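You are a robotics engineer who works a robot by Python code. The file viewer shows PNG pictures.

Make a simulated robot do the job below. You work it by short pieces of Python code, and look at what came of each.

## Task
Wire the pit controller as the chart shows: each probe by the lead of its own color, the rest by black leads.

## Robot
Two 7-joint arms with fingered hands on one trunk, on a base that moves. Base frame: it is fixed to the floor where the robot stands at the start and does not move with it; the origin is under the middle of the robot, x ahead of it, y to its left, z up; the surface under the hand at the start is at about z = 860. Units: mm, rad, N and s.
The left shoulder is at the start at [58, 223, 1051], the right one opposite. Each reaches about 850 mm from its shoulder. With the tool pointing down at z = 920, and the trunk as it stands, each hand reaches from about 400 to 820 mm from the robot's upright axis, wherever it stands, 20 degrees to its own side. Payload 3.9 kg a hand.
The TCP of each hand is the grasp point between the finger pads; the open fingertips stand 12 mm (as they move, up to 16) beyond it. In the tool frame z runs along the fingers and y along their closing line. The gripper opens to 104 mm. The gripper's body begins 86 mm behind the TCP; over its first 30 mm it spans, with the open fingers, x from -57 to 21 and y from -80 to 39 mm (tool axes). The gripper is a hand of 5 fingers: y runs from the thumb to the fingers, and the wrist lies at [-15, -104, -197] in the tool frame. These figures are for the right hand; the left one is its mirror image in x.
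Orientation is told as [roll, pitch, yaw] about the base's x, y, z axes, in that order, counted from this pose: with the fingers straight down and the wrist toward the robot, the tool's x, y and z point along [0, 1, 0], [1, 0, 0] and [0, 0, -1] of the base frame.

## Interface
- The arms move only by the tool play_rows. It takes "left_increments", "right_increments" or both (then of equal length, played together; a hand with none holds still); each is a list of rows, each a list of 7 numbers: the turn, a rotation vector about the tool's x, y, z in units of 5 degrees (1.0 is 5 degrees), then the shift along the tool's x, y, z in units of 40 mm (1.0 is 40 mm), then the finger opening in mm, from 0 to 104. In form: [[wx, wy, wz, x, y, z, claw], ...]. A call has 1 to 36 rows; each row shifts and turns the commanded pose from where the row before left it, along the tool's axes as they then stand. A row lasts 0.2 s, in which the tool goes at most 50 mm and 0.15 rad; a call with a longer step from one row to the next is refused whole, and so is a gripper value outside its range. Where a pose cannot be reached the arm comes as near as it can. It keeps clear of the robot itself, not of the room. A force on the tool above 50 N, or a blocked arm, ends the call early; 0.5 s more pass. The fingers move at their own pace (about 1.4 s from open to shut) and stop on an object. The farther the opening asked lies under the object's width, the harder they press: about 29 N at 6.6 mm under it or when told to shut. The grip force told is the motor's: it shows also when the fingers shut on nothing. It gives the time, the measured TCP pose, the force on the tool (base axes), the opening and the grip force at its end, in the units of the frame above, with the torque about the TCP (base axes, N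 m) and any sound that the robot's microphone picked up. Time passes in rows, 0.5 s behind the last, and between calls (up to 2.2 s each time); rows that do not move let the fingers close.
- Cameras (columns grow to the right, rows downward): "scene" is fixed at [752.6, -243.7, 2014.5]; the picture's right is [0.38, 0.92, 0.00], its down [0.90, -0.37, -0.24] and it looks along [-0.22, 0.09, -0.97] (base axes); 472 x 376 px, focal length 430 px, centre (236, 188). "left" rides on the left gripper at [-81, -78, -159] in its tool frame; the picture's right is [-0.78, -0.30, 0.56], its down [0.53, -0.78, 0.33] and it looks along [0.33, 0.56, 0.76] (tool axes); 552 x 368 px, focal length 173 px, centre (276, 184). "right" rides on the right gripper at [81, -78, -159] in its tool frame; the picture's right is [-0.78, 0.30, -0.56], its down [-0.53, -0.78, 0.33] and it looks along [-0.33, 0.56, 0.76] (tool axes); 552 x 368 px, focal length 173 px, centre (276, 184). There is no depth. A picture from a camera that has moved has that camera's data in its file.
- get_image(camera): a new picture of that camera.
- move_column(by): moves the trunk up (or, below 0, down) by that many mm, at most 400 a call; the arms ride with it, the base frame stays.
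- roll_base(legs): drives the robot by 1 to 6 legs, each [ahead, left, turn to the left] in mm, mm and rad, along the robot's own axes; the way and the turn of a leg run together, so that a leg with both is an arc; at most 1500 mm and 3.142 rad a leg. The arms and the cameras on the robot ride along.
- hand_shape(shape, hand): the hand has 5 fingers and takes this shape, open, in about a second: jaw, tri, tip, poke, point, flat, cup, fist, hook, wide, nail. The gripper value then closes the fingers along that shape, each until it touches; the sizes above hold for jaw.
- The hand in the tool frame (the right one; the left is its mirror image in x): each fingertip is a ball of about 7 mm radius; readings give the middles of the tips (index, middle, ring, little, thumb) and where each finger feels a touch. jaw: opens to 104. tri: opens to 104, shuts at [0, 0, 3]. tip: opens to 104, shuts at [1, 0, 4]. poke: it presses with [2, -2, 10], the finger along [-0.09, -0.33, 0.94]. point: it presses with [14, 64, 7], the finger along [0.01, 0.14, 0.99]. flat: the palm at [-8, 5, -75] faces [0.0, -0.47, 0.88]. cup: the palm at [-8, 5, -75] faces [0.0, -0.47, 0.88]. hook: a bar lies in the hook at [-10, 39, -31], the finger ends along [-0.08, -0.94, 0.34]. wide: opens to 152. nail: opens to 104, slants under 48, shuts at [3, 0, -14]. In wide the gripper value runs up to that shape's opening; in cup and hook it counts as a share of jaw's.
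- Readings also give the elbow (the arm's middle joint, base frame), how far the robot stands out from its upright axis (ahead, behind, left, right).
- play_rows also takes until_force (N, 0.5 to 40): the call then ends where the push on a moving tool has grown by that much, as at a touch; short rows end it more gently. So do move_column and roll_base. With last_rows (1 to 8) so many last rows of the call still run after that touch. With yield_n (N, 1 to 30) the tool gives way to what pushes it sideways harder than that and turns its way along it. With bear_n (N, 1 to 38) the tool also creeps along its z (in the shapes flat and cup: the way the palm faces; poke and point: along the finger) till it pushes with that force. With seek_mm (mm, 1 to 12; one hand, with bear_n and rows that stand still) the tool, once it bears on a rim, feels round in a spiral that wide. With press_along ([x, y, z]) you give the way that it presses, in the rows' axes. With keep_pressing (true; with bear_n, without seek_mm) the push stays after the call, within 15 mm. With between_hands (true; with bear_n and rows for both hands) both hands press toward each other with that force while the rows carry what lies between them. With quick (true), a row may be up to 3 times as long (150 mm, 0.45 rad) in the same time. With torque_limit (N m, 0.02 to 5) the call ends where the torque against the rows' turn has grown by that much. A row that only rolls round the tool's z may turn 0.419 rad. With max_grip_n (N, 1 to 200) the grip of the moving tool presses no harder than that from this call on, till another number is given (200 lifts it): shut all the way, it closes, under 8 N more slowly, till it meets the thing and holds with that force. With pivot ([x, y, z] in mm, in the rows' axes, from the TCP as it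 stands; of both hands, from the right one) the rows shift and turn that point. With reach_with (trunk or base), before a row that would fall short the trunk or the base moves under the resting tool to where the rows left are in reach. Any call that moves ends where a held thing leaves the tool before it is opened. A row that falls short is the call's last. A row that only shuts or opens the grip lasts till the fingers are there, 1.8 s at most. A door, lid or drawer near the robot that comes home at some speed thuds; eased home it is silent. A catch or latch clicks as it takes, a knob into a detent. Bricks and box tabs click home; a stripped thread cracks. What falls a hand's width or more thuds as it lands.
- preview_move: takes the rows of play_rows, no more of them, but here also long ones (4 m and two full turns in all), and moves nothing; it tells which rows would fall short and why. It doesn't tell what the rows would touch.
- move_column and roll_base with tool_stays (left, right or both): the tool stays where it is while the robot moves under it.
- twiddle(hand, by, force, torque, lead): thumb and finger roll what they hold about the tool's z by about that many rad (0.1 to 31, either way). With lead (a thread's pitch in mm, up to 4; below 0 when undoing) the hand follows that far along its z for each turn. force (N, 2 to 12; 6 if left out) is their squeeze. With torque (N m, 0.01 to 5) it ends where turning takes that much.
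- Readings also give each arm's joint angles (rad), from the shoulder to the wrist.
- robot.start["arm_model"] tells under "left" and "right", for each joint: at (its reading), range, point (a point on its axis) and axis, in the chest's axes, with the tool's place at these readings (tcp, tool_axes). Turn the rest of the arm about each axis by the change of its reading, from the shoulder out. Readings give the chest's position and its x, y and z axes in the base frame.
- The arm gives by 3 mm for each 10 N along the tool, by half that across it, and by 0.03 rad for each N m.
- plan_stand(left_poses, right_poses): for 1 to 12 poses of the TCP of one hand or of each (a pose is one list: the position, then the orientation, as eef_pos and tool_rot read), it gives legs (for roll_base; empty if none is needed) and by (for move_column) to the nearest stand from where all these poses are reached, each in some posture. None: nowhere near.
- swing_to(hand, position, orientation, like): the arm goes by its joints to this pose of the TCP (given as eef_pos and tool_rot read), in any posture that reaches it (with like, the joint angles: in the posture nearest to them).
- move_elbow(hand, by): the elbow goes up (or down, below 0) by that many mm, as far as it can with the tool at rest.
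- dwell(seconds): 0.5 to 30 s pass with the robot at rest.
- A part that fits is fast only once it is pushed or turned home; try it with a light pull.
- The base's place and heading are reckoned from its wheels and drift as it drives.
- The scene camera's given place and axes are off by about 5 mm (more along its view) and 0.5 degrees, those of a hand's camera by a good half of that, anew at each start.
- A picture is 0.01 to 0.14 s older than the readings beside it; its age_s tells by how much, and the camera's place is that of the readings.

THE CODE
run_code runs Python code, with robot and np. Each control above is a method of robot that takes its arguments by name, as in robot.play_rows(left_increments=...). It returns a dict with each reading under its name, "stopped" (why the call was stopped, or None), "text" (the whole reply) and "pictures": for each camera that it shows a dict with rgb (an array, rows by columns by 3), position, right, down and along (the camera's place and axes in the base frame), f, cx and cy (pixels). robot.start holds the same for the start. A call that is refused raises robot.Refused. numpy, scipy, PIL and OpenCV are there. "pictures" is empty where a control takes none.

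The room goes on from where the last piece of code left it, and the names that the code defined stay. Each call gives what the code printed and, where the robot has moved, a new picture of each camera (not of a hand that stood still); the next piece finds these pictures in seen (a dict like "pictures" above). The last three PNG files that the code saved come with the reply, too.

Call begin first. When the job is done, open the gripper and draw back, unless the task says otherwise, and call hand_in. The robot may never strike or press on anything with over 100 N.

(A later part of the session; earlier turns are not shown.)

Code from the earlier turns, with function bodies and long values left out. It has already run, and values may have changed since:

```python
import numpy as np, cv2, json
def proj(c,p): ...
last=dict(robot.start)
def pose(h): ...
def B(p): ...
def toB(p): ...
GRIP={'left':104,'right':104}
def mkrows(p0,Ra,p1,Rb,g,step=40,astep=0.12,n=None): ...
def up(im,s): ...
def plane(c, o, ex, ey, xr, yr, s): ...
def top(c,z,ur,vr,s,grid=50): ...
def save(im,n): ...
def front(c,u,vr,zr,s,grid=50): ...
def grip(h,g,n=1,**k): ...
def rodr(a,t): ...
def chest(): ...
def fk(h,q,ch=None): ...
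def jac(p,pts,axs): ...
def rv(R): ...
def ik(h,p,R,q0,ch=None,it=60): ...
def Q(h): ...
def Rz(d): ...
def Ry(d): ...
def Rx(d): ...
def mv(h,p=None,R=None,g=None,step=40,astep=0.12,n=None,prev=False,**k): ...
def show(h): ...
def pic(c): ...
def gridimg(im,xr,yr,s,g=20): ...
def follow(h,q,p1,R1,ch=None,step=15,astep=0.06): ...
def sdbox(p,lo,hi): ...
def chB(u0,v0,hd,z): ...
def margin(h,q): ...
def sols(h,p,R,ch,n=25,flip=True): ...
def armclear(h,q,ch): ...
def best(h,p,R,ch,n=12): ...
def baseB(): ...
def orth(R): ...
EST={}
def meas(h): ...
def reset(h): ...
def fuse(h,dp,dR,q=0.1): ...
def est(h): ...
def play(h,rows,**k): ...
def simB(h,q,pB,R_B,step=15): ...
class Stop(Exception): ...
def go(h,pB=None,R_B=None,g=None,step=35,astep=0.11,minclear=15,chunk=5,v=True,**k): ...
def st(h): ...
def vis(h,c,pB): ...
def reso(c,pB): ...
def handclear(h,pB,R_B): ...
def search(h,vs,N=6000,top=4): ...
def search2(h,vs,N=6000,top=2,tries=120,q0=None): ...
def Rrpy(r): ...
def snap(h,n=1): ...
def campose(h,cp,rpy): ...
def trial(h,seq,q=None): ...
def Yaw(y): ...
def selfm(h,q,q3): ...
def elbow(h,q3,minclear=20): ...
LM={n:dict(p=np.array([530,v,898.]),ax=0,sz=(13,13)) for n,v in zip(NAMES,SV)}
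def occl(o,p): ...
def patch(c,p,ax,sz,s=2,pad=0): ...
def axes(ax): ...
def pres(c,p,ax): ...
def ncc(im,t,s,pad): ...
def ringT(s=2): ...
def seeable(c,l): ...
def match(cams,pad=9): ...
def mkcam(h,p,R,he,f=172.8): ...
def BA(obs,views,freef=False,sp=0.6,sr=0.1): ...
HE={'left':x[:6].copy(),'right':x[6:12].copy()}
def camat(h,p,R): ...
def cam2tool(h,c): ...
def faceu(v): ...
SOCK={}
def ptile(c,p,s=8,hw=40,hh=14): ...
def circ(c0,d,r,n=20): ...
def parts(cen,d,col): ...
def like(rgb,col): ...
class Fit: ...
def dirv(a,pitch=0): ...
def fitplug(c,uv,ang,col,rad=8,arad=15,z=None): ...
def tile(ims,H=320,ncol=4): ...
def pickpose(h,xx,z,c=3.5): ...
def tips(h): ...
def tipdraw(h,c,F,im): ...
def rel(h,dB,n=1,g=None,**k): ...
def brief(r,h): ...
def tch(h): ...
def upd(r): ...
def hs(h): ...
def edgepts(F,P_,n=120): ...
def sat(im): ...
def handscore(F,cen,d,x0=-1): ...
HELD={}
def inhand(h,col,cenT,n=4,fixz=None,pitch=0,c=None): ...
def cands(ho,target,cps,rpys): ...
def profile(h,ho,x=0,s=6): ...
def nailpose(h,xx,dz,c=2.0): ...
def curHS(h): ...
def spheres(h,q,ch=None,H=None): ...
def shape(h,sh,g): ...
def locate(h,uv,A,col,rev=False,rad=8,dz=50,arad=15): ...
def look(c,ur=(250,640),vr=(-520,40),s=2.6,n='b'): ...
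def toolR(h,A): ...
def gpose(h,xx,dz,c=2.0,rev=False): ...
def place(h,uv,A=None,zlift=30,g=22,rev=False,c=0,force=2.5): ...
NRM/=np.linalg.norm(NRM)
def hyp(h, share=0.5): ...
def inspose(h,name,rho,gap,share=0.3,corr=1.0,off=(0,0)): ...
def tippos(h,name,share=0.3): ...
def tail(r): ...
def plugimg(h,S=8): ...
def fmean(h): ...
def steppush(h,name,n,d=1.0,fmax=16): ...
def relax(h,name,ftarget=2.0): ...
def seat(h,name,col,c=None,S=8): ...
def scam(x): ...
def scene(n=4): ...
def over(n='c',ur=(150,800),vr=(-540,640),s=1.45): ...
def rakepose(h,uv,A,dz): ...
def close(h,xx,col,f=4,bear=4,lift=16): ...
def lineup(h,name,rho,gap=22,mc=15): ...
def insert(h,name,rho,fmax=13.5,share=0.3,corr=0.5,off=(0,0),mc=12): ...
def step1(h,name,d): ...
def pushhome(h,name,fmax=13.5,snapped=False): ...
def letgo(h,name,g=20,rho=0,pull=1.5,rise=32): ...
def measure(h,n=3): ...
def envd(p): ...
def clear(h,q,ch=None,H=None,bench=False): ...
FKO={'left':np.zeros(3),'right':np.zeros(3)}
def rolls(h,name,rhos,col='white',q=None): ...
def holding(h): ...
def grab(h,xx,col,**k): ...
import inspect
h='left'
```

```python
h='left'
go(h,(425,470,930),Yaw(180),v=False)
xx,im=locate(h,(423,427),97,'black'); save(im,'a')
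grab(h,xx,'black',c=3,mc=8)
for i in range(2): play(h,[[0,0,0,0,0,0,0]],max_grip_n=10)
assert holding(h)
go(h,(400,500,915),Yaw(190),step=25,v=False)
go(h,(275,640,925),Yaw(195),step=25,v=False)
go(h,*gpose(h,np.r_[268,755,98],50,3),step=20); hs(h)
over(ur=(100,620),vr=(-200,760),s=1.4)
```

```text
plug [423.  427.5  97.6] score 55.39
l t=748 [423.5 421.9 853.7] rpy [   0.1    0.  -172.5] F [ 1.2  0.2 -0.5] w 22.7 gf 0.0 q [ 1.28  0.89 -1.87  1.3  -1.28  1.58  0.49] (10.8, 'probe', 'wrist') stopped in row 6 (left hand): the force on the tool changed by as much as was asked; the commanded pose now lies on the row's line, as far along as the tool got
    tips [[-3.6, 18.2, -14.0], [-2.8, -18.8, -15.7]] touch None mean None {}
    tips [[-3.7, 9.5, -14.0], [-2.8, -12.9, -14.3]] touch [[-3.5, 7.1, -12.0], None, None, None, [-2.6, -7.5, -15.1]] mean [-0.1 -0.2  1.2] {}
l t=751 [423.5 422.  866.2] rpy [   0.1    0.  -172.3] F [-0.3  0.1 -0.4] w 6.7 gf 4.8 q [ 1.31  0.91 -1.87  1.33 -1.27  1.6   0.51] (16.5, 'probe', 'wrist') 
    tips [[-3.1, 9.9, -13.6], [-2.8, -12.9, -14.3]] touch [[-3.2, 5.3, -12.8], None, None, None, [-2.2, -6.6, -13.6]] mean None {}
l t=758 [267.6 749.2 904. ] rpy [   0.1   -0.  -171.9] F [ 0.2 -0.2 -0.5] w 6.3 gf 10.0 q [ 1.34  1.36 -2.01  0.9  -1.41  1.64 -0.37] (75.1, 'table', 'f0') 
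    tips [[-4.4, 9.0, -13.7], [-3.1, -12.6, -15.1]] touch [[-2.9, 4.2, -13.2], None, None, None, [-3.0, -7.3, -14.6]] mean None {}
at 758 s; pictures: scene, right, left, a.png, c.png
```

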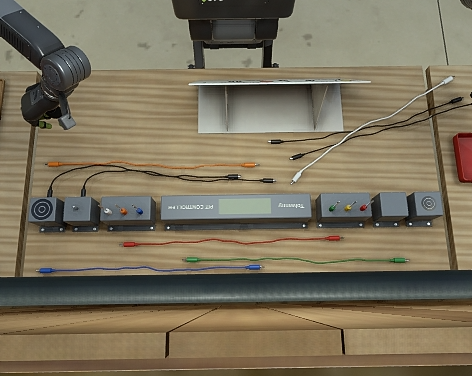

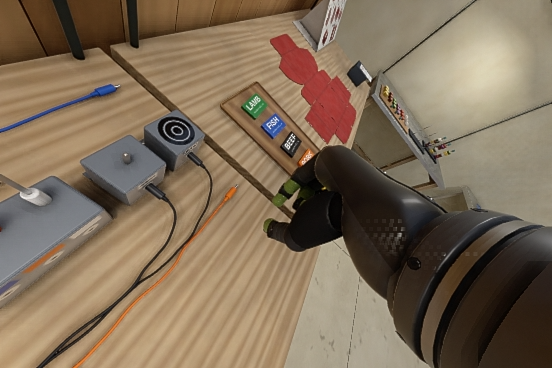

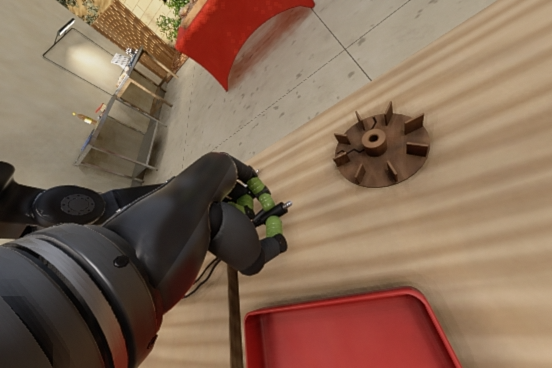

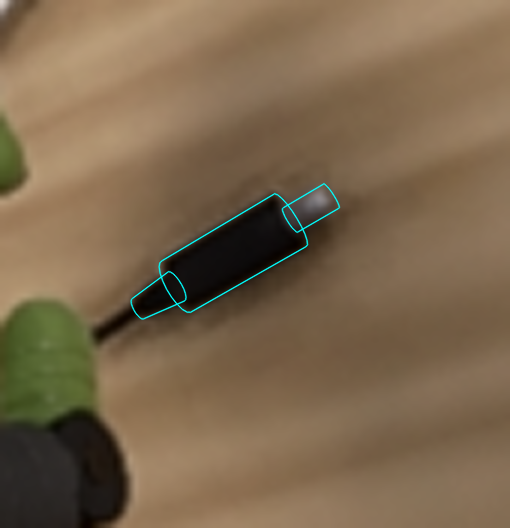

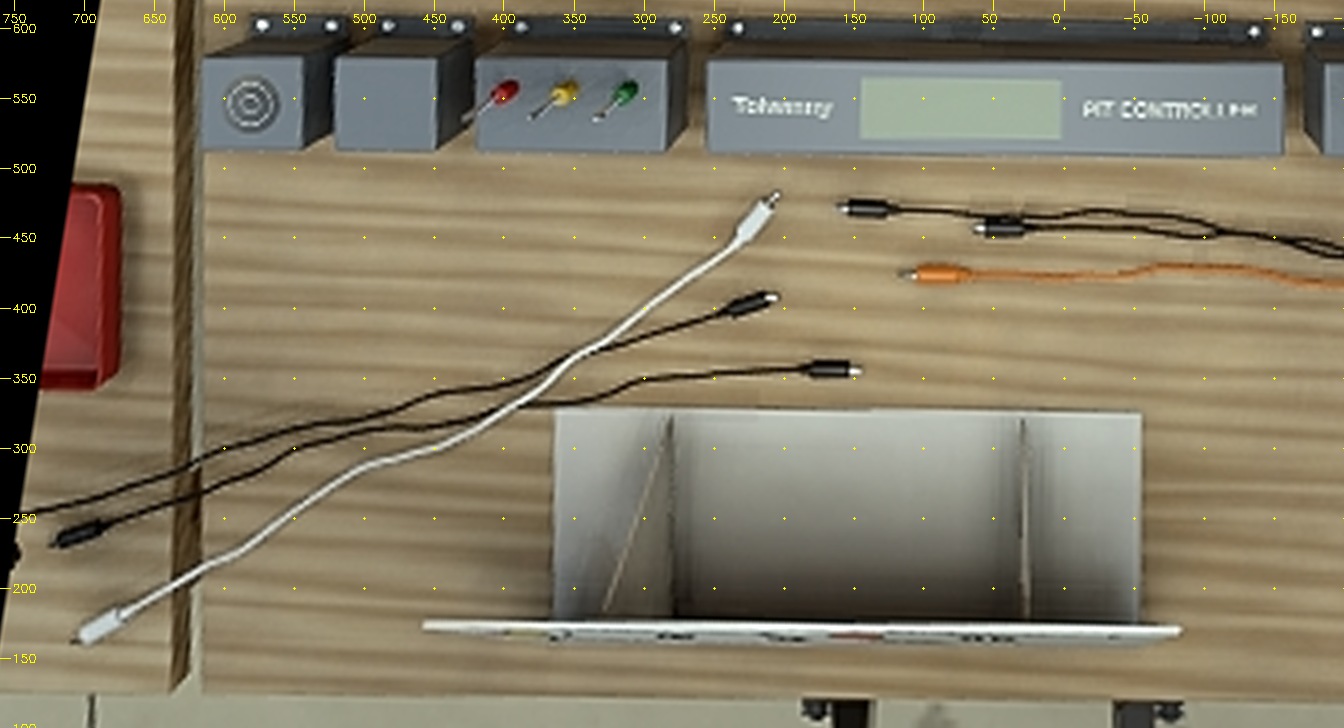

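```python
h='left'
place(h,(270,755),98,c=3,zlift=50)
print(chest() if 'chest' in globals() else '')
go(h,(380,600,980),Yaw(150),v=False)
go(h,(440,430,1000),Yaw(120),v=False)
elbow(h,-2.1)
q=trial(h,[((450,250,980),Yaw(110)),rakepose(h,(492,140),0,50),rakepose(h,(492,140),0,2),rakepose(h,(455,140),0,2),rakepose(h,(458,140),0,40),gpose(h,np.r_[445,139,95],50,18),gpose(h,np.r_[445,139,95],0,3)])
```

```text
l t=761 [270.5 749.8 853.2] rpy [   0.1   -0.1 -171.9] F [-0.  -0.5  0.9] w 6.4 gf 10.2 q [ 1.16  1.23 -2.01  0.71 -1.27  1.52 -0.43] (24.9, 'table', 'f0') 
    tips [[-2.2, 17.5, -13.6], [-2.2, -18.8, -15.0]] touch None mean None {}
(array([  53.1,   36.5, 1277.6]), array([[ 0.93,  0.37,  0.  ],
       [-0.37,  0.93,  0.  ],
       [ 0.  , -0.  ,  1.  ]]))
elbow dz 16 [ 1.4 -0.5  0.2] l t=768 [ 439.7  429.5 1000.4] rpy [  0.   -0.  120.3] F [-0.7  0.1 -0.6] w 22.3 gf 0.1 q [ 1.78  0.95 -2.11  1.84 -1.67  1.82 -0.18] (86.9, 'chart', 'f19') 
l [450 250 980] [  0.   0. 110.] True (80.5, 'chart', 'f9') 0.19 [ 1.65  0.48 -2.    1.78 -1.54  1.81  0.07] sees [553] [142] res 0.13
l [489. 140. 904.] [ 0.  0. 90.] True (36.1, 'dev', 'f2') 0.21 [ 1.49  0.11 -2.05  1.45 -1.72  1.71 -0.18] sees [553] [29] res 0.45
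l [489. 140. 856.] [ 0.  0. 90.] True (26.5, 'table', 'f0') 0.33 [ 1.4   0.07 -2.1   1.35 -1.77  1.65 -0.19] sees [553] [67] res 0.76
l [452. 140. 856.] [ 0.  0. 90.] True (26.5, 'table', 'f0') 0.34 [ 1.4   0.1  -2.1   1.5  -1.77  1.66 -0.07] sees [553] [29] res 0.17
l [455. 140. 894.] [ 0.  0. 90.] True (45.5, 'table', 'f0') 0.29 [ 1.47  0.12 -2.06  1.56 -1.72  1.71 -0.07] sees [553] [29] res 0.13
l [447. 118. 904.] [   0.    0. -175.] True (22.2, 'chart', 'upper') 0.23 [ 1.32  0.28 -1.75  1.25 -1.16  1.58  1.02] sees [216] [-82] res 0.18
l [446. 133. 854.] [   0.    0. -175.] True (0.1, 'chart', 'upper') 0.44 [ 1.24  0.28 -1.79  1.17 -1.21  1.53  0.93] sees [216] [29] res 0.47
at 769 s; pictures: scene, left
```

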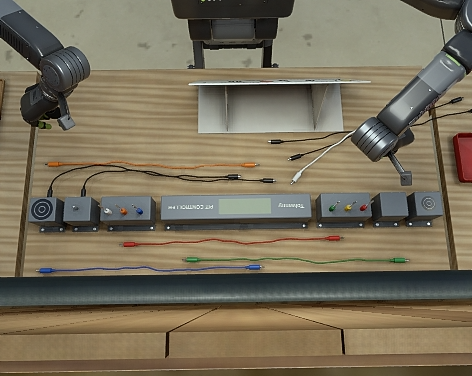

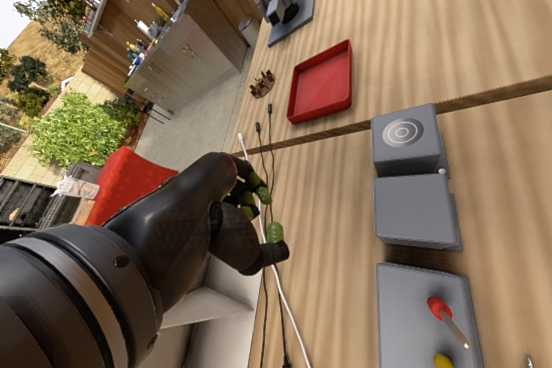

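```python
h='left'
go(h,(450,250,980),Yaw(110),g=4,v=False)
go(h,*rakepose(h,(491,139),0,45),v=False); go(h,*rakepose(h,(491,139),0,11),step=12,v=False)
rel(h,[0,0,-9],n=4,until_force=2.5); st(h)
go(h,*rakepose(h,(467,139),0,2),step=6,until_force=4)
go(h,*rakepose(h,(471,139),0,45),step=15,g=22,v=False)
go(h,*gpose(h,np.r_[450,139,92],60,18),v=False); elbow(h,-2.1)
xx,im=locate(h,(454,139),92,'black'); save(im,'a'); st(h)
q=trial(h,[gpose(h,xx,0,3)])
```

```text
l t=776 [489.1 139.8 855.9] rpy [-0.1 -0.1 89.9] F [0.2 0.6 0.1] w 5.0 gf 0.0 q [ 1.42  0.08 -2.1   1.38 -1.76  1.64 -0.18] (27.1, 'table', 'f0') 
l t=777 [463.9 138.9 856.3] rpy [-0.1 -0.  90. ] F [-0.4  0.8  0.1] w 5.0 gf 0.0 q [ 1.42  0.1  -2.11  1.48 -1.76  1.66 -0.09] (26.3, 'table', 'f0') 
elbow dz 51 [-0.5  0.2  0.2] l t=783 [450.1 118.4 914.4] rpy [  -0.1   -0.  -178. ] F [-0.3  0.4 -0.8] w 22.2 gf 0.0 q [ 1.53  0.22 -2.07  1.26 -0.89  1.45  0.89] (45.9, 'dev', 'f15') 
  plug [457.9 139.8  97.3] score 54.92
l t=784 [455.3 118.4 903.7] rpy [  -0.1   -0.1 -178. ] F [-0.5  0.1  1.2] w 22.2 gf 0.0 q [ 1.5   0.2  -2.07  1.22 -0.9   1.45  0.87] (38.3, 'dev', 'f15') 
l [459. 134. 854.] [   0.    0. -173.] True (13.1, 'dev', 'f20') 0.47 [ 1.4   0.21 -2.09  1.12 -0.91  1.39  0.84] sees [216] [29] res 0.13
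at 784 s; pictures: scene, left, a.png
```

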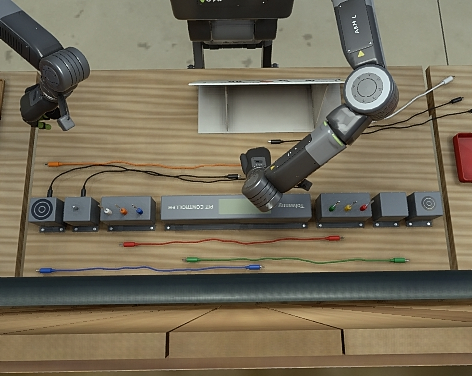

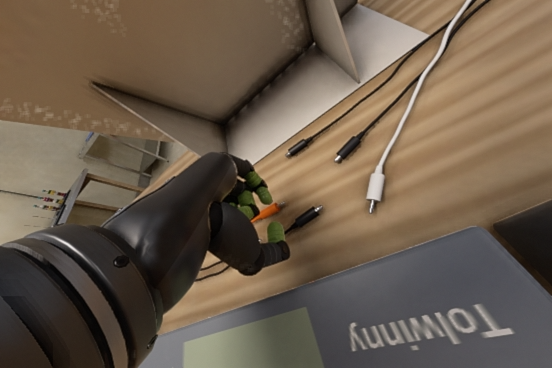

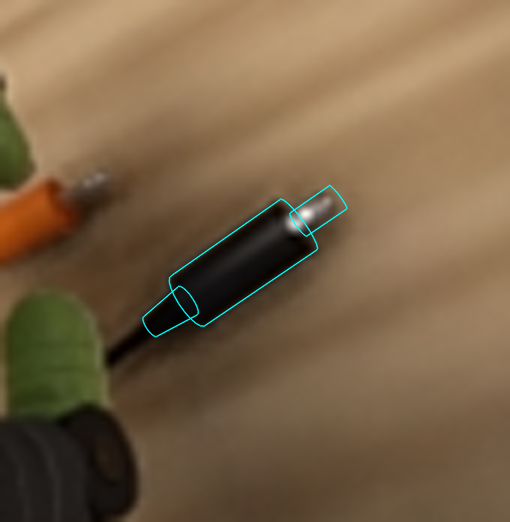

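```python
INS={}
def mvto(h,new,n=1,still=3,**k):
    S=INS[h]; new=np.array(new,float); dd=new-S['c']; e=EST[h]; g=GRIP[h]
    rows=mkrows(e['p'],e['R'],e['p']+B(NRM*dd[0]+[0,dd[1],dd[2]]),e['R'],g,n=n)+[[0,0,0,0,0,0,g]]*still
    r=play(h,rows,**k); S['c']=new
    if r['stopped']: st(h); raise Stop(r['stopped'])
    hd=str(r.get('heard','') or '')
    if 'snap' in hd or 'click' in hd: S['snap']=True
    if not still: return None
    f=fmean(h)-S['f0']; S['f']=f
    print('   c',new.round(1),'F',f.round(1),'w',last[h+'_gripper_width'],hd); return f
def gripf(h,n):
    for i in range(2): play(h,[[0,0,0,0,0,0,0]],max_grip_n=n)
def peck(h,offs=None,d=3.0,thr=3.6):
    S=INS[h]; R=est(h)[1]; a=R@np.array([0,0.47,0.88]); a=a[1:]/np.linalg.norm(a[1:]); b=np.array([-a[1],a[0]])
    if offs is None: offs=[(0,0),(-1.5,0),(1.5,0),(0,1.5),(0,-1.5),(-3,0),(-1.5,1.5),(-1.5,-1.5),(3,0),(1.5,1.5),(1.5,-1.5)]
    for o in offs:
        w=a*o[0]+b*o[1]
        if S['c'][0]>-2.9: mvto(h,[-3,*S['c'][1:]],n=2,still=0)
        if np.linalg.norm(w-S['c'][1:])>.01: mvto(h,[-3,*w],still=0)
        f=mvto(h,[d,*w],n=3)
        if -f[0]<thr:
            f=mvto(h,[d+1.4,*w])
            if -f[0]<thr+1.3: print('  in at',o); S['o']=o; return True
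        if not holding(h): raise Stop('lost')
    mvto(h,[-4,0,0],n=2); return False
def home(h,fmax=17):
    S=INS[h]; L=S['L']; extra=0; hi=False
    for i in range(20):
        f=S['f']; lat=np.clip(f[1:]*0.18,-.4,.4)*(np.abs(f[1:])>0.8)
        if -f[0]>7.5 and not hi and S['c'][0]>6: gripf(h,23); hi=True
        was=S['snap']
        f=mvto(h,S['c']+[0.8 if was else 1.2,*lat])
        if was: extra+=1
        if S['snap'] and ((extra>=1 and -f[0]>10.5) or extra>=4): break
        if -f[0]>fmax or abs(f[1])>6 or abs(f[2])>6 or S['c'][0]>L+9: break
    return S['snap']
def insert(h,name,rho,share=0.5,corr=0.5,off=(0,0.6),mc=12,offs=None):
    L=9.5 if HELD[h]['col']=='black' else 14
    qs,ok,cl,mg=simB(h,Q(h),*inspose(h,name,rho,-L+2,share,corr,off)); print('  end clearance',cl,round(mg,2))
    if cl[0]<mc or not ok: raise Stop('no room')
    go(h,*inspose(h,name,rho,7,share,corr,off),step=12,v=False,minclear=mc); gripf(h,16)
    go(h,*inspose(h,name,rho,3,share,corr,off),step=12,v=False,minclear=mc)
    INS[h]=dict(c=np.array([-3.,0,0]),f0=np.zeros(3),snap=False,L=L,name=name)
    f=mvto(h,[-3,0,0],still=4); INS[h]['f0']=f if np.linalg.norm(f)<1.5 else np.zeros(3)
    if not peck(h,offs): print('  NOT FOUND'); return False
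    return home(h)
h='left'
grab(h,xx,'black',c=3,mc=8); gripf(h,12); assert holding(h)
go(h,(452,125,905),Yaw(180),step=20)
H=HELD[h]; H['tip']=H['cen']+H['d']*23.5
q=trial(h,[((440,60,915),Yaw(140)),((450,-30,905),Yaw(100)),inspose(h,'cDAMPER',0,22),inspose(h,'cDAMPER',0,-10)])
q=trial(h,[inspose(h,'cDAMPER',10,22),inspose(h,'cDAMPER',10,-10)],q=q)
```

```text
l t=788 [458.3 134.  853.7] rpy [   0.1    0.1 -172.7] F [1.  0.4 2.2] w 22.3 gf 0.1 q [ 1.4   0.22 -2.09  1.13 -0.92  1.38  0.84] (14.8, 'dev', 'f20') stopped in row 6 (left hand): the force on the tool changed by as much as was asked; the commanded pose now lies on the row's line, as far along as the tool got
    tips [[-2.4, 18.7, -14.5], [-3.2, -19.5, -14.0]] touch [[-6.7, 13.9, -7.4], None, None, None, None] mean None {}
    tips [[-3.8, 10.2, -14.4], [-2.5, -12.7, -16.1]] touch [[-4.0, 8.3, -10.6], None, None, None, [-3.2, -7.1, -15.1]] mean [-0.5 -0.3  2. ] {}
l t=791 [459.1 134.6 867.3] rpy [   0.1    0.3 -172.7] F [ 0.2  0.2 -0.3] w 7.4 gf 5.5 q [ 1.43  0.24 -2.08  1.17 -0.92  1.39  0.86] (25.7, 'dev', 'f20') 
    tips [[-3.4, 10.0, -13.4], [-1.8, -12.8, -15.0]] touch [[-3.2, 5.2, -14.2], None, None, None, [-2.3, -6.9, -15.4]] mean None {}
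l t=793 [451.7 125.2 905.1] rpy [ -0.   -0.1 179.9] F [-0.7 -0.7  0. ] w 6.3 gf 12.0 q [ 1.5   0.22 -2.06  1.25 -0.93  1.47  0.85] (41.8, 'dev', 'f15') 
l [440  60 915] [  0.   0. 140.] True (43.5, 'dev', 'f15') 0.32 [ 1.52 -0.08 -2.09  1.17 -1.1   1.65  0.46] sees [291] [-8] res 0.23
l [450 -30 905] [  0.   0. 100.] True (39.1, 'chart', 'upper') 0.0 [ 1.42 -0.4  -2.06  0.92 -1.46  1.79 -0.07] sees [374] [-119] res 0.19
l [473. -80. 886.] [ 0. -0. 90.] False (-32.4, 'chart', 'elbow') 0.0 [ 1.22 -0.4  -1.82  0.8  -1.89  1.9  -0.25] sees [553] [-198] res 0.41
l [505. -81. 886.] [ 0. -0. 90.] False (-20.3, 'chart', 'elbow') 0.0 [ 1.2  -0.4  -1.73  0.66 -2.    1.9  -0.34] sees [553] [-119] res 0.50
l [473. -83. 886.] [ 0. 10. 90.] False (-29.4, 'chart', 'elbow') 0.0 [ 1.13 -0.4  -1.57  0.8  -2.14  1.86 -0.35] sees [291] [-198] res 0.31
l [505. -83. 886.] [ 0. 10. 90.] False (-25.5, 'chart', 'elbow') 0.0 [ 1.23 -0.4  -1.72  0.68 -1.94  1.76 -0.38] sees [374] [-198] res 0.56
at 793 s; pictures: scene, left
```

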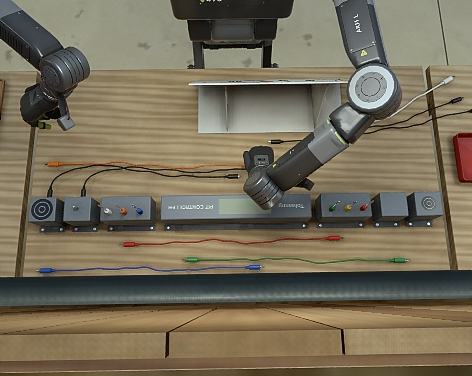

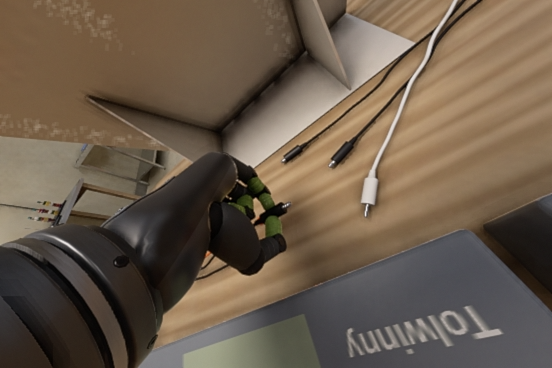

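```python
h='left'
q0=simB(h,Q(h),np.array([445,70,915.]),Rx(-20)@Yaw(120),step=25)[0][-1]; print(q0)
for nm in ('cDAMPER','cFAN','6'):
  for rho in (20,30,38):
    q=simB(h,q0,*inspose(h,nm,rho,22),step=25); q2=simB(h,q[0][-1],*inspose(h,nm,rho,-10),step=15)
    print(nm,rho,q[1:],q2[1:],q2[0][-1].round(2))
```

```text
[ 1.57  0.15 -2.04  1.5  -1.28  1.4   0.16]
cDAMPER 20 (True, (45.5, 'dev', 'f6'), 0.06158721984776894) (True, (15.2, 'dev', 'f4'), 0.02545729759710097) [ 1.43 -0.38 -2.08  0.83 -1.46  1.43 -0.35]
cDAMPER 30 (True, (43.4, 'dev', 'f6'), 0.19455025925285038) (True, (12.0, 'dev', 'f6'), 0.16860188152093128) [ 1.45 -0.23 -2.02  1.03 -1.49  1.27 -0.3 ]
cDAMPER 38 (True, (43.1, 'table', 'f1'), 0.29329561850536046) (True, (11.2, 'dev', 'f6'), 0.2711288843609888) [ 1.44 -0.13 -1.98  1.14 -1.51  1.14 -0.29]
cFAN 20 (False, (-24.4, 'chart', 'elbow'), 0.0) (False, (-21.9, 'chart', 'elbow'), 0.0) [ 1.25 -0.4  -1.75  0.7  -1.83  1.6  -0.37]
cFAN 30 (True, (43.4, 'dev', 'f6'), 0.07767802941724733) (True, (12.0, 'dev', 'f6'), 0.04097640815657999) [ 1.41 -0.36 -2.01  0.84 -1.46  1.3  -0.36]
cFAN 38 (True, (43.1, 'table', 'f1'), 0.18209438372239392) (True, (11.2, 'dev', 'f6'), 0.15374539336064366) [ 1.41 -0.25 -1.97  0.99 -1.49  1.17 -0.32]
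6 20 (True, (45.5, 'dev', 'f6'), 0.17624490597094952) (True, (15.2, 'dev', 'f4'), 0.1506163956196368) [ 1.48 -0.25 -2.08  1.02 -1.48  1.39 -0.29]
6 30 (True, (43.4, 'dev', 'f6'), 0.30264125257645547) (True, (12.2, 'dev', 'f6'), 0.282784496641296) [ 1.48 -0.12 -2.03  1.18 -1.51  1.24 -0.26]
6 38 (True, (43.1, 'table', 'f1'), 0.3987428510960239) (True, (11.3, 'dev', 'f6'), 0.38023070261943137) [ 1.47 -0.02 -2.    1.27 -1.54  1.12 -0.27]
at 793 s; pictures: none, as the robot has not moved
```

```python
h='left'
go(h,(440,70,920),Rx(-18)@Yaw(130),step=20,v=False)
go(h,(440,-10,905),Rx(-27)@Yaw(95),step=20,v=False)
im=lineup(h,'cDAMPER',27); save(im,'a'); st(h)
over(ur=(200,620),vr=(-520,300),s=1.5)
```

```text
l t=799 [472.4 -86.8 886.9] rpy [ 0.1 26.8 89.7] F [ 0.3  0.4 -0.3] w 6.4 gf 12.3 q [ 1.35 -0.19 -1.84  1.15 -1.71  1.45 -0.18] (26.7, 'chart', 'upper') 
  inhand [ -2.78  -1.71 -14.  ] yaw -0.0 tip [-26.28  -1.71 -14.  ] score 1.34
  inhand [ -4.86  -1.45 -14.  ] yaw -1.7 tip [-28.35  -2.15 -14.  ] score 1.34
  inhand [ -4.88  -1.36 -14.  ] yaw -2.1 tip [-28.36  -2.22 -14.  ] score 1.34
  touch [[-4.0, 5.0, -13.8], [-4.2, -7.0, -15.3]] tips [[-3.9, 9.5, -13.9], [-3.9, -12.5, -15.3]] za -13.2 zb -14.5 -> [ -4.2  -1.5 -14.1]
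l t=801 [472.2 -86.8 886.6] rpy [ 0.1 26.8 89.7] F [ 0.7  0.7 -0.2] w 6.4 gf 12.2 q [ 1.35 -0.19 -1.84  1.15 -1.71  1.45 -0.18] (27.2, 'chart', 'upper')
at 801 s; pictures: scene, left, a.png, c.png
```

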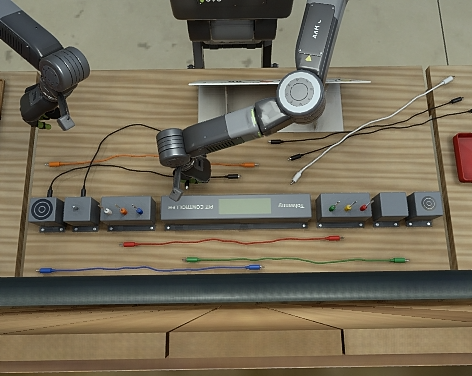

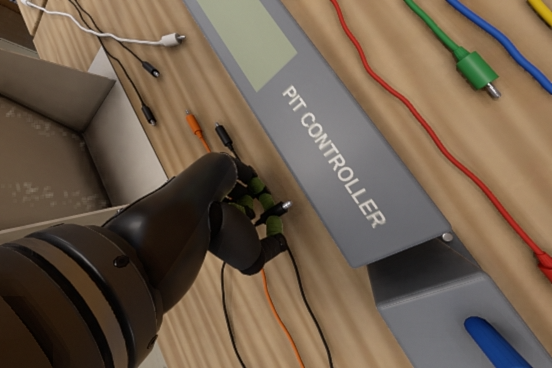

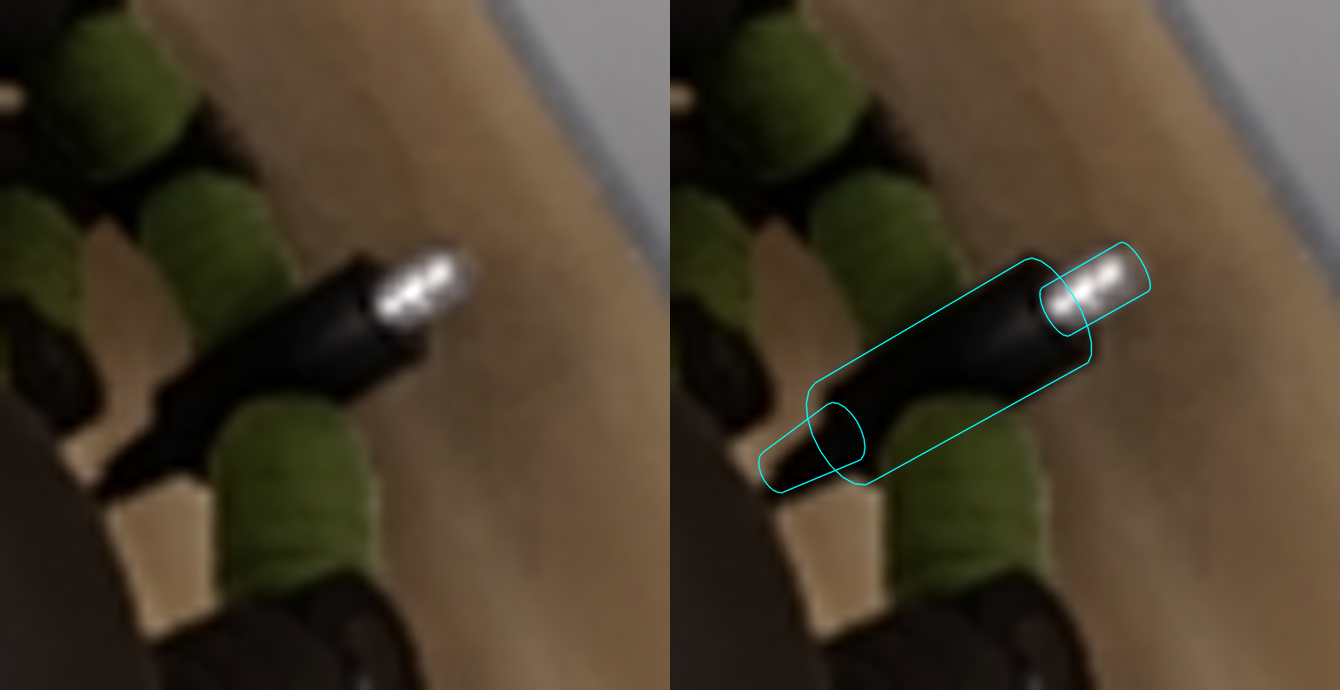

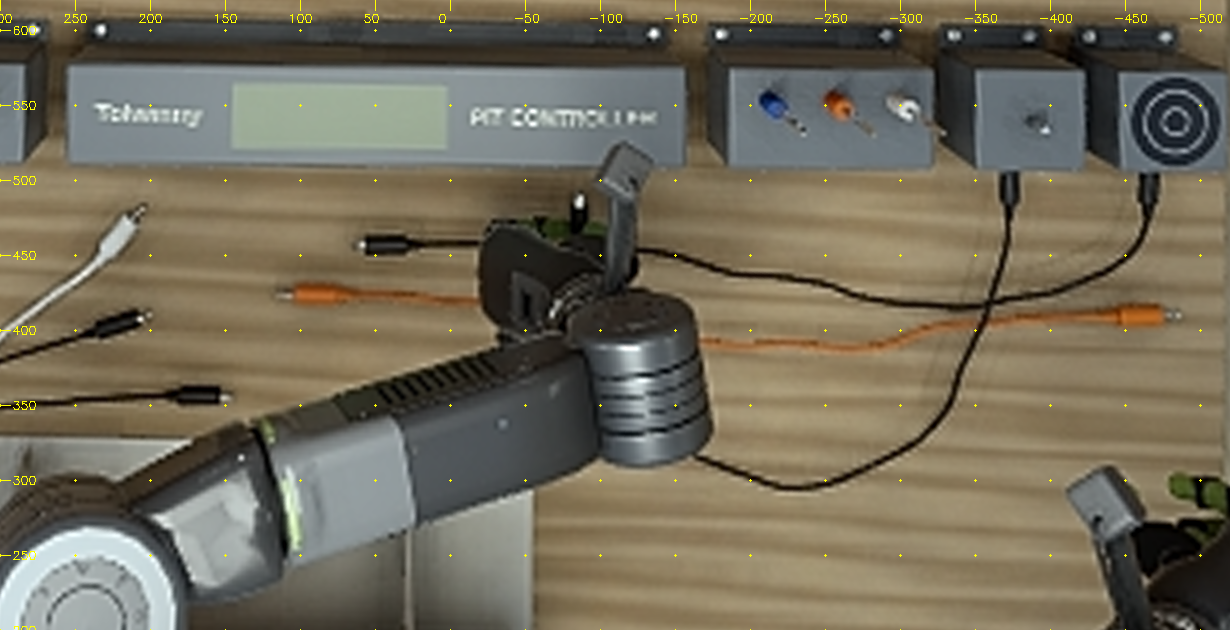

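```python
h='left'
elbow(h,-2.0)
ok=insert(h,'cDAMPER',27,mc=10); print(ok); st(h); hs(h)
save(plugimg(h),'a')
```

```text
elbow dz 30 [0.7 0.6 0. ] l t=802 [472.5 -86.3 886.6] rpy [ 0.1 26.8 89.7] F [0.3 0.  0.1] w 6.4 gf 11.8 q [ 1.43 -0.22 -1.97  1.15 -1.58  1.35 -0.17] (45.8, 'dev', 'f6') 
  end clearance (15.0, 'dev', 'f6') 0.15
   c [-3.  0.  0.] F [ 0.1  0.1 -0.3] w 5.8 
   c [3. 0. 0.] F [-4.9  1.5 -0.7] w 5.7 
   c [ 3.  -0.   1.5] F [-6.   1.4 -1.4] w 5.4 
   c [ 3.   0.  -1.5] F [-4.9 -1.4  1.7] w 5.5 
   c [3.  1.5 0. ] F [-4.6 -1.4  1.2] w 5.5 
   c [ 3.  -1.5 -0. ] F [-4.8  0.9  0.4] w 5.9 
   c [ 3.  -0.1  3. ] F [-4.2  0.9 -0.9] w 5.5 
   c [3.  1.5 1.5] F [-3.9 -0.  -0.1] w 5.8 
   c [ 3.  -1.5  1.5] F [-4.7  1.4 -0.5] w 5.9 
   c [ 3.   0.1 -3. ] F [-3.9  1.3  0.9] w 5.8 
   c [ 3.   1.5 -1.5] F [-4.4  1.6  0.6] w 5.6 
   c [ 3.  -1.5 -1.5] F [-4.9  0.6  0.3] w 5.6 
   c [-4.  0.  0.] F [-0.3 -0.   0.1] w 5.6 
  NOT FOUND
False
l t=837 [493.5 -85.4 888.5] rpy [-0.4 26.7 90. ] F [-0.1  0.3 -0.5] w 5.6 gf 16.0 q [ 1.24 -0.19 -1.67  1.06 -1.9   1.56 -0.27] (1.6, 'chart', 'upper') 
    tips [[-4.4, 9.4, -13.1], [-3.6, -11.4, -15.1]] touch [[-2.9, 4.0, -14.5], None, None, None, [-2.8, -7.1, -14.8]] mean [-0.3  0.1 -0.3] {}
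at 837 s; pictures: scene, left, a.png
```

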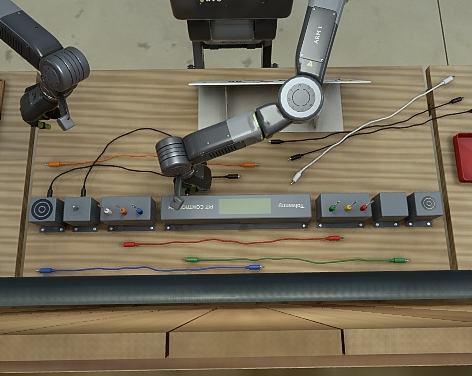

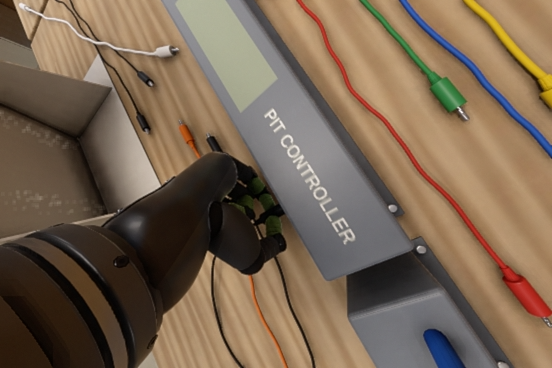

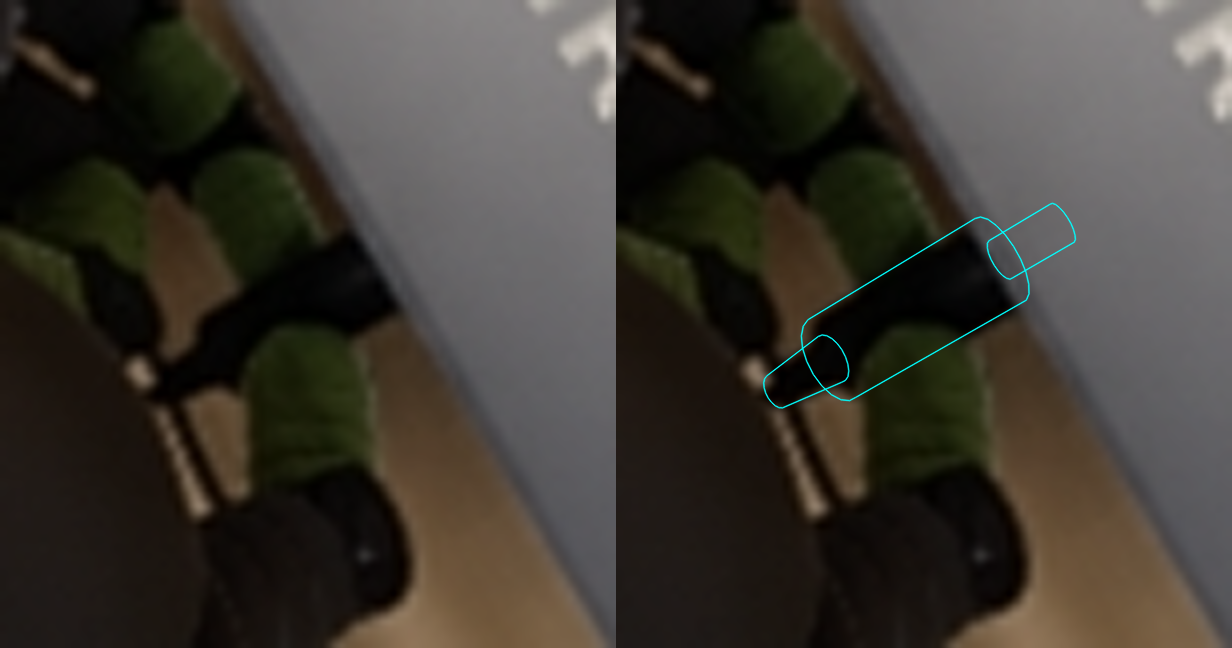

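```python
h='left'
elbow(h,-2.1,minclear=0)
_mvto=mvto
def guard(h,q3=-2.12):
    q=Q(h); C,r,nm=spheres(h,q); d=envd(toB(C)+FKO[h])['chart']-r
    if d[-17:].min()<24 and q[2]>q3+0.06:
        qs=selfm(h,q,q3); dz=fk(h,qs[-1])[2][3][2]-fk(h,qs[0])[2][3][2]
        if dz>6: upd(robot.move_elbow(hand=h,by=float(dz))); print('   (elbow up %.0f)'%dz)
def mvto(h,new,n=1,still=3,**k):
    guard(h); return _mvto(h,new,n,still,**k)
reset('right'); st('right')
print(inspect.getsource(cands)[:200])
cps=[(u,v,z) for u in (400,430,460,490) for v in (-170,-200,-240) for z in (915,935,960)]
rp=[(r,p,y) for r in (0,-20,20,-40,40) for p in (0,-20,20,-40,40) for y in range(-200,30,20)]
out=cands('right',(520,-81,900),cps,rp)
for o in out[:15]: print(round(o[0],2),o[1].round(),o[3],o[4])
```

```text
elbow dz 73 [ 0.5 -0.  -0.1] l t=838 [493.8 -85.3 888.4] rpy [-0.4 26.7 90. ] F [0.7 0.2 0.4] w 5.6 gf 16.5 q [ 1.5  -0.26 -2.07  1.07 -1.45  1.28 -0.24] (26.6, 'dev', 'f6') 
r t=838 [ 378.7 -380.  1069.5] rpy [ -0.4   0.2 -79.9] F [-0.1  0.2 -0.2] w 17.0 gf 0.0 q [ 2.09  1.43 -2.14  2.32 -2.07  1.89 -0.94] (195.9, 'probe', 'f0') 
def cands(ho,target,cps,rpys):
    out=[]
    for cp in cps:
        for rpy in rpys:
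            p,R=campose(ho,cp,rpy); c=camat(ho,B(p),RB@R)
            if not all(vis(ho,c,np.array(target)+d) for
at 838 s; pictures: scene
```

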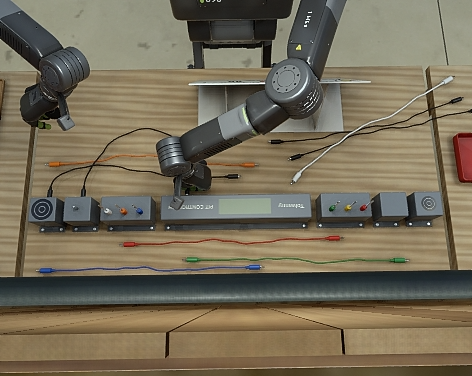

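```python
def leftgap(ho,p,R):
    h2='left' if ho=='right' else 'right'; C,r,_=spheres(h2,Q(h2)); C=toB(C)
    hs_=curHS(ho).copy()
    if ho=='left': hs_[:,0]*=-1
    D=p+hs_[:,:3]@R.T
    return float((np.linalg.norm(C[:,None]-D[None],axis=2)-r[:,None]-hs_[None,:,3]).min())
cps=[(u,v,z) for u in (400,440,480) for v in (-190,-230) for z in (930,960,990)]
rp=[(r,p,y) for r in range(-90,91,30) for p in range(-90,91,30) for y in range(-300,40,30)]
import time; t0=time.time()
out=[o for o in cands('right',(520,-81,900),cps,rp) if leftgap('right',o[1],o[2])>35]
print(len(out),time.time()-t0)
good=[]
for o in out[:60]:
    qs,ok,cl,mg=simB('right',Q('right'),o[1],o[2],step=40)
    if ok and cl[0]>15: good.append(o); print(round(o[0],2),o[1].round(),o[3],o[4],cl,round(mg,2),qs[-1].round(2),round(leftgap('right',o[1],o[2])))
    if len(good)>12: break
```

```text
3 4.313619613647461
1.51 [377. -52. 913.] (440, -230, 960) (-60, 30, -180) (54.1, 'dev', 'cam') 0.16 [ 1.31  0.96 -1.96  1.89 -0.89  0.79 -0.24] 38
1.27 [385.   2. 963.] (400, -190, 990) (-90, 60, -210) (46.8, 'chart', 'f19') 0.19 [ 1.27  1.01 -2.06  2.19 -1.74  0.08  0.16] 42
1.24 [371. -71. 963.] (480, -230, 990) (-90, 60, -180) (40.5, 'dev', 'cam') 0.18 [ 1.34  1.08 -2.    1.86 -0.61  0.87 -1.24] 53
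at 838 s; pictures: none, as the robot has not moved
```

```python
h='left'
print(HE, FKO)
p,R=est(h); q=trial(h,[(p+[-85,0,0],R)])
```

```text
{'left': array([-2.51, -0.06,  1.81,  0.03, -0.37, -0.18]), 'right': array([-0.1 , -3.6 ,  2.07, -0.2 , -0.1 ,  0.11])} {'left': array([0., 0., 0.]), 'right': array([0., 0., 0.])}
l [409. -85. 888.] [-0. 27. 90.] True (31.7, 'chart', 'fore') 0.15 [ 1.55 -0.24 -2.09  1.4  -1.49  1.24  0.07] sees [67] [-240] res 0.42
at 838 s; pictures: none, as the robot has not moved
```

```python
h='left'
p,R=est(h); go(h,p+[-85,0,0],R,step=20)
def faceimg(c,vr,zr=(855,945),s=6):
    vm=np.mean(vr); im=front(c,524.7+0.0058*vm,vr,zr,s,grid=25)
    for n,sx in SOCK.items():
        if vr[0]<sx[1]<vr[1]:
            x,y=int((vr[1]-sx[1])*s),int((zr[1]-sx[2])*s); cv2.drawMarker(im,(x,y),(0,255,255),cv2.MARKER_CROSS,14,1)
    return im
c=snap(h,6); save(faceimg(c,(-160,20)),'b'); print(toB(c['position']))
obs=match([c])
for o in obs: print(o[1],(o[2]-proj(c,B(LM[o[1]]['p']))).round(2),round(o[3],2),LM[o[1]]['p'].round(1))
im=measure(h); save(im,'a')
```

```text
l t=840 [408.9 -85.4 887.6] rpy [-0.5 26.7 90. ] F [-0.8  0.7  0.2] w 5.6 gf 16.3 q [ 1.32 -0.16 -1.84  1.4  -1.78  1.49  0.05] (20.2, 'chart', 'upper') 
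[ 491.13  -84.26 1063.7 ]
OL [-0.02 -0.04] 1.0 [417.5 104.8 869.3]
K2R [-0.03  0.05] 0.99 [ 443.4 -125.5  866.9]
K4R [-0.02  0.01] 1.0 [ 502.2 -166.7  868.1]
t4 [0.02 0.01] 0.94 [562.  -55.5 937.1]
t5 [ 0.14 -0.05] 0.94 [566.2 -97.3 937.4]
  inhand [ -3.88  -1.58 -14.08] yaw -4.7 tip [-27.3   -3.51 -14.08] score 1.42
  inhand [ -3.74  -1.76 -14.08] yaw -3.9 tip [-27.19  -3.35 -14.08] score 1.42
  inhand [ -3.69  -1.78 -14.08] yaw -3.9 tip [-27.14  -3.36 -14.08] score 1.44
  touch [[-2.9, 3.7, -14.3], [-2.9, -7.1, -14.9]] tips [[-4.4, 9.4, -13.1], [-3.6, -11.4, -15.1]] za -13.3 zb -14.6 -> [ -3.8  -1.7 -14.1]
at 842 s; pictures: scene, left, b.png, a.png
```

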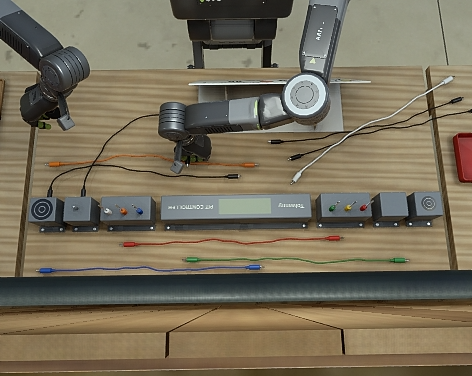

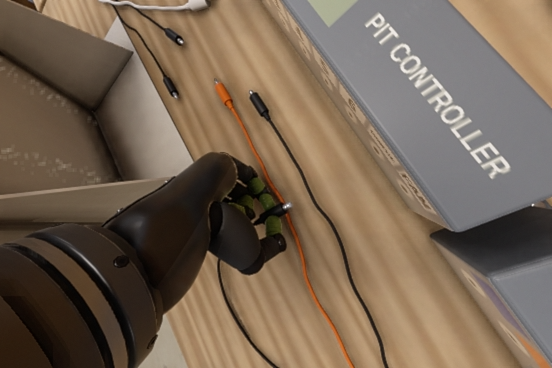

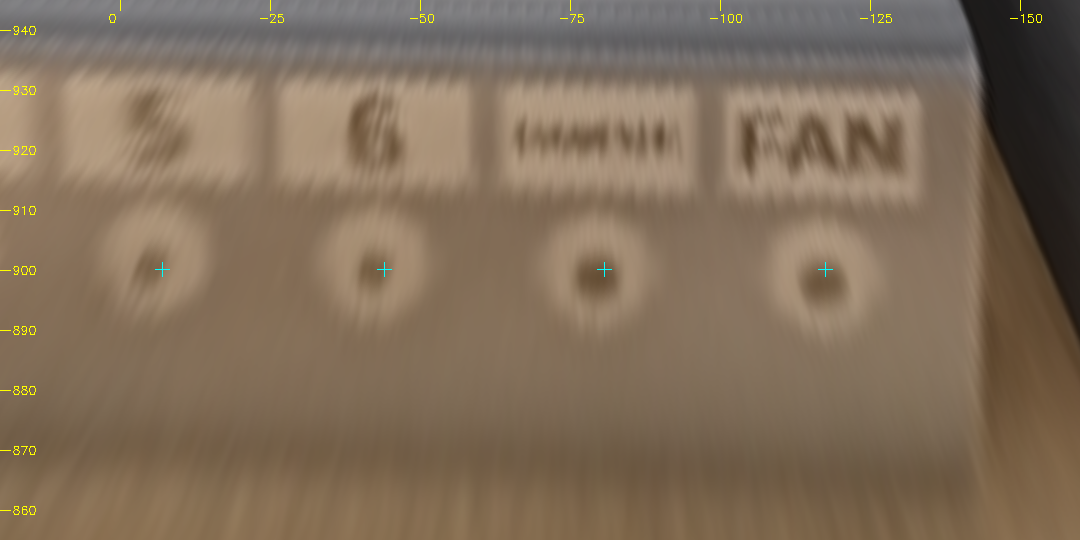

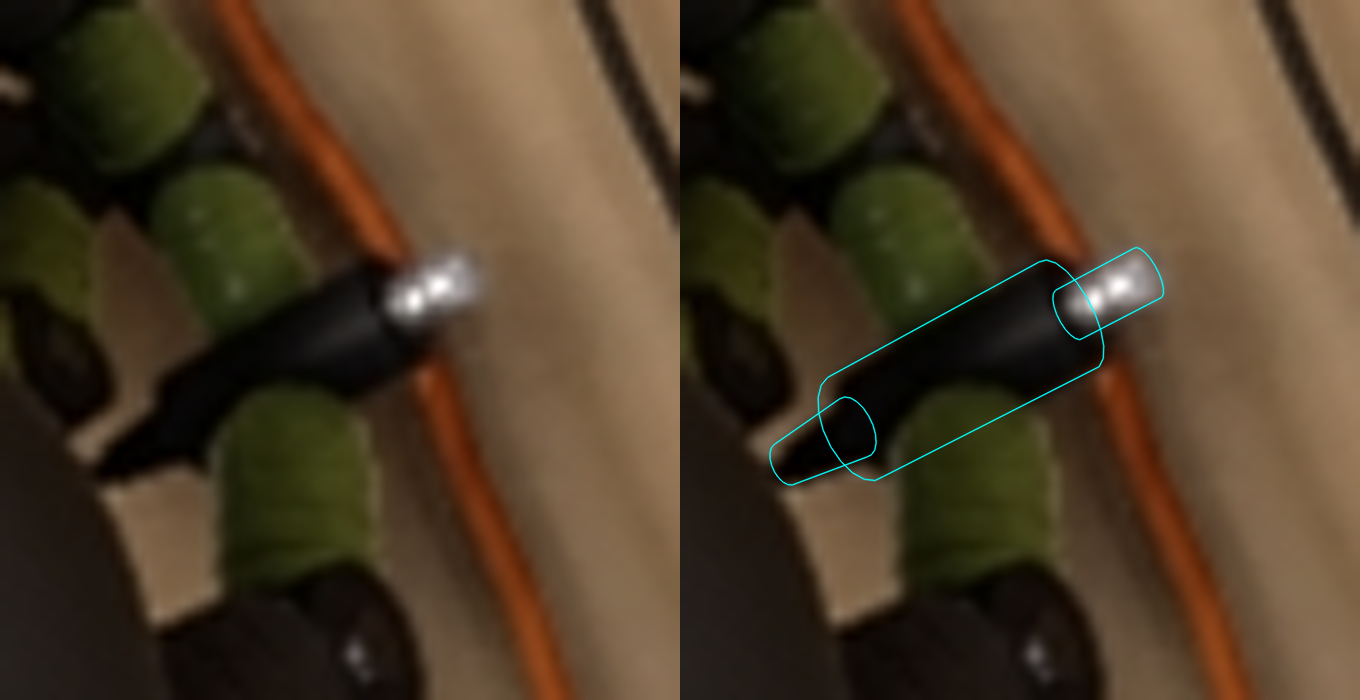

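```python
h='left'
def start(h,name,rho,share=0.5,corr=0.5,off=(0,0.6),mc=12):
    L=9.5 if HELD[h]['col']=='black' else 14
    guard(h); go(h,*inspose(h,name,rho,8,share,corr,off),step=20,v=False,minclear=mc); guard(h)
    qs,ok,cl,mg=simB(h,Q(h),*inspose(h,name,rho,-L+2,share,corr,off)); print('  end clearance',cl,round(mg,2))
    if cl[0]<mc or not ok: raise Stop('no room')
    gripf(h,16); guard(h)
    go(h,*inspose(h,name,rho,3,share,corr,off),step=12,v=False,minclear=mc)
    INS[h]=dict(c=np.array([-3.,0,0]),f0=np.zeros(3),snap=False,L=L,name=name)
    f=mvto(h,[-3,0,0],still=4)
elbow(h,-2.15)
start(h,'cDAMPER',27,off=(1.1,0.9),mc=10)
for d in (-1.5,0,1,2,3,4,5,6):
    S=INS[h]; f=S['f']; lat=np.clip(f[1:]*0.2,-.4,.4)*(np.abs(f[1:])>0.7)
    f=mvto(h,[d,*(S['c'][1:]+lat)])
    if -f[0]>8: break
st(h); hs(h); save(plugimg(h),'a')
```

```text
elbow dz 78 [ 0.2  0.1 -0.4] l t=844 [408.8 -85.  886.6] rpy [-0.4 26.7 90.1] F [-0.2 -0.4  0.7] w 5.7 gf 16.1 q [ 1.58 -0.27 -2.15  1.4  -1.45  1.18  0.07] (30.3, 'chart', 'fore') 
  end clearance (16.5, 'dev', 'f6') 0.18
   c [-3.  0.  0.] F [-0.  -0.1 -0. ] w 5.4 
   c [-1.5  0.   0. ] F [-1.6  0.2 -0.1] w 5.1 
   (elbow up 53)
   c [0. 0. 0.] F [-3.5 -0.  -1.3] w 5.1 
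   c [ 1.   0.  -0.3] F [-3.5 -0.1 -0.6] w 5.1 
   c [ 2.   0.  -0.3] F [-5.   0.3 -1. ] w 5.1 
   c [ 3.   0.  -0.5] F [-4.  -0.2 -0.2] w 5.1 
   c [ 4.   0.  -0.5] F [-5.8  0.3 -0.9] w 5.1 
   c [ 5.   0.  -0.6] F [-7.   0.8 -0.5] w 5.1 
   c [ 6.   0.2 -0.6] F [-7.6  0.7 -0.5] w 5.1 
l t=856 [500.6 -84.4 888.8] rpy [-1.4 27.1 91. ] F [-7.2  0.9  0.2] w 5.1 gf 16.2 q [ 1.4  -0.22 -1.92  1.05 -1.63  1.38 -0.22] (24.3, 'dev', 'f6') 
    tips [[-6.2, 8.3, -13.8], [-4.9, -12.2, -15.4]] touch [[-5.7, 5.6, -14.0], None, None, None, [-5.6, -7.1, -14.6]] mean [-7.6  0.7 -0.5] {}
at 856 s; pictures: scene, left, a.png
```

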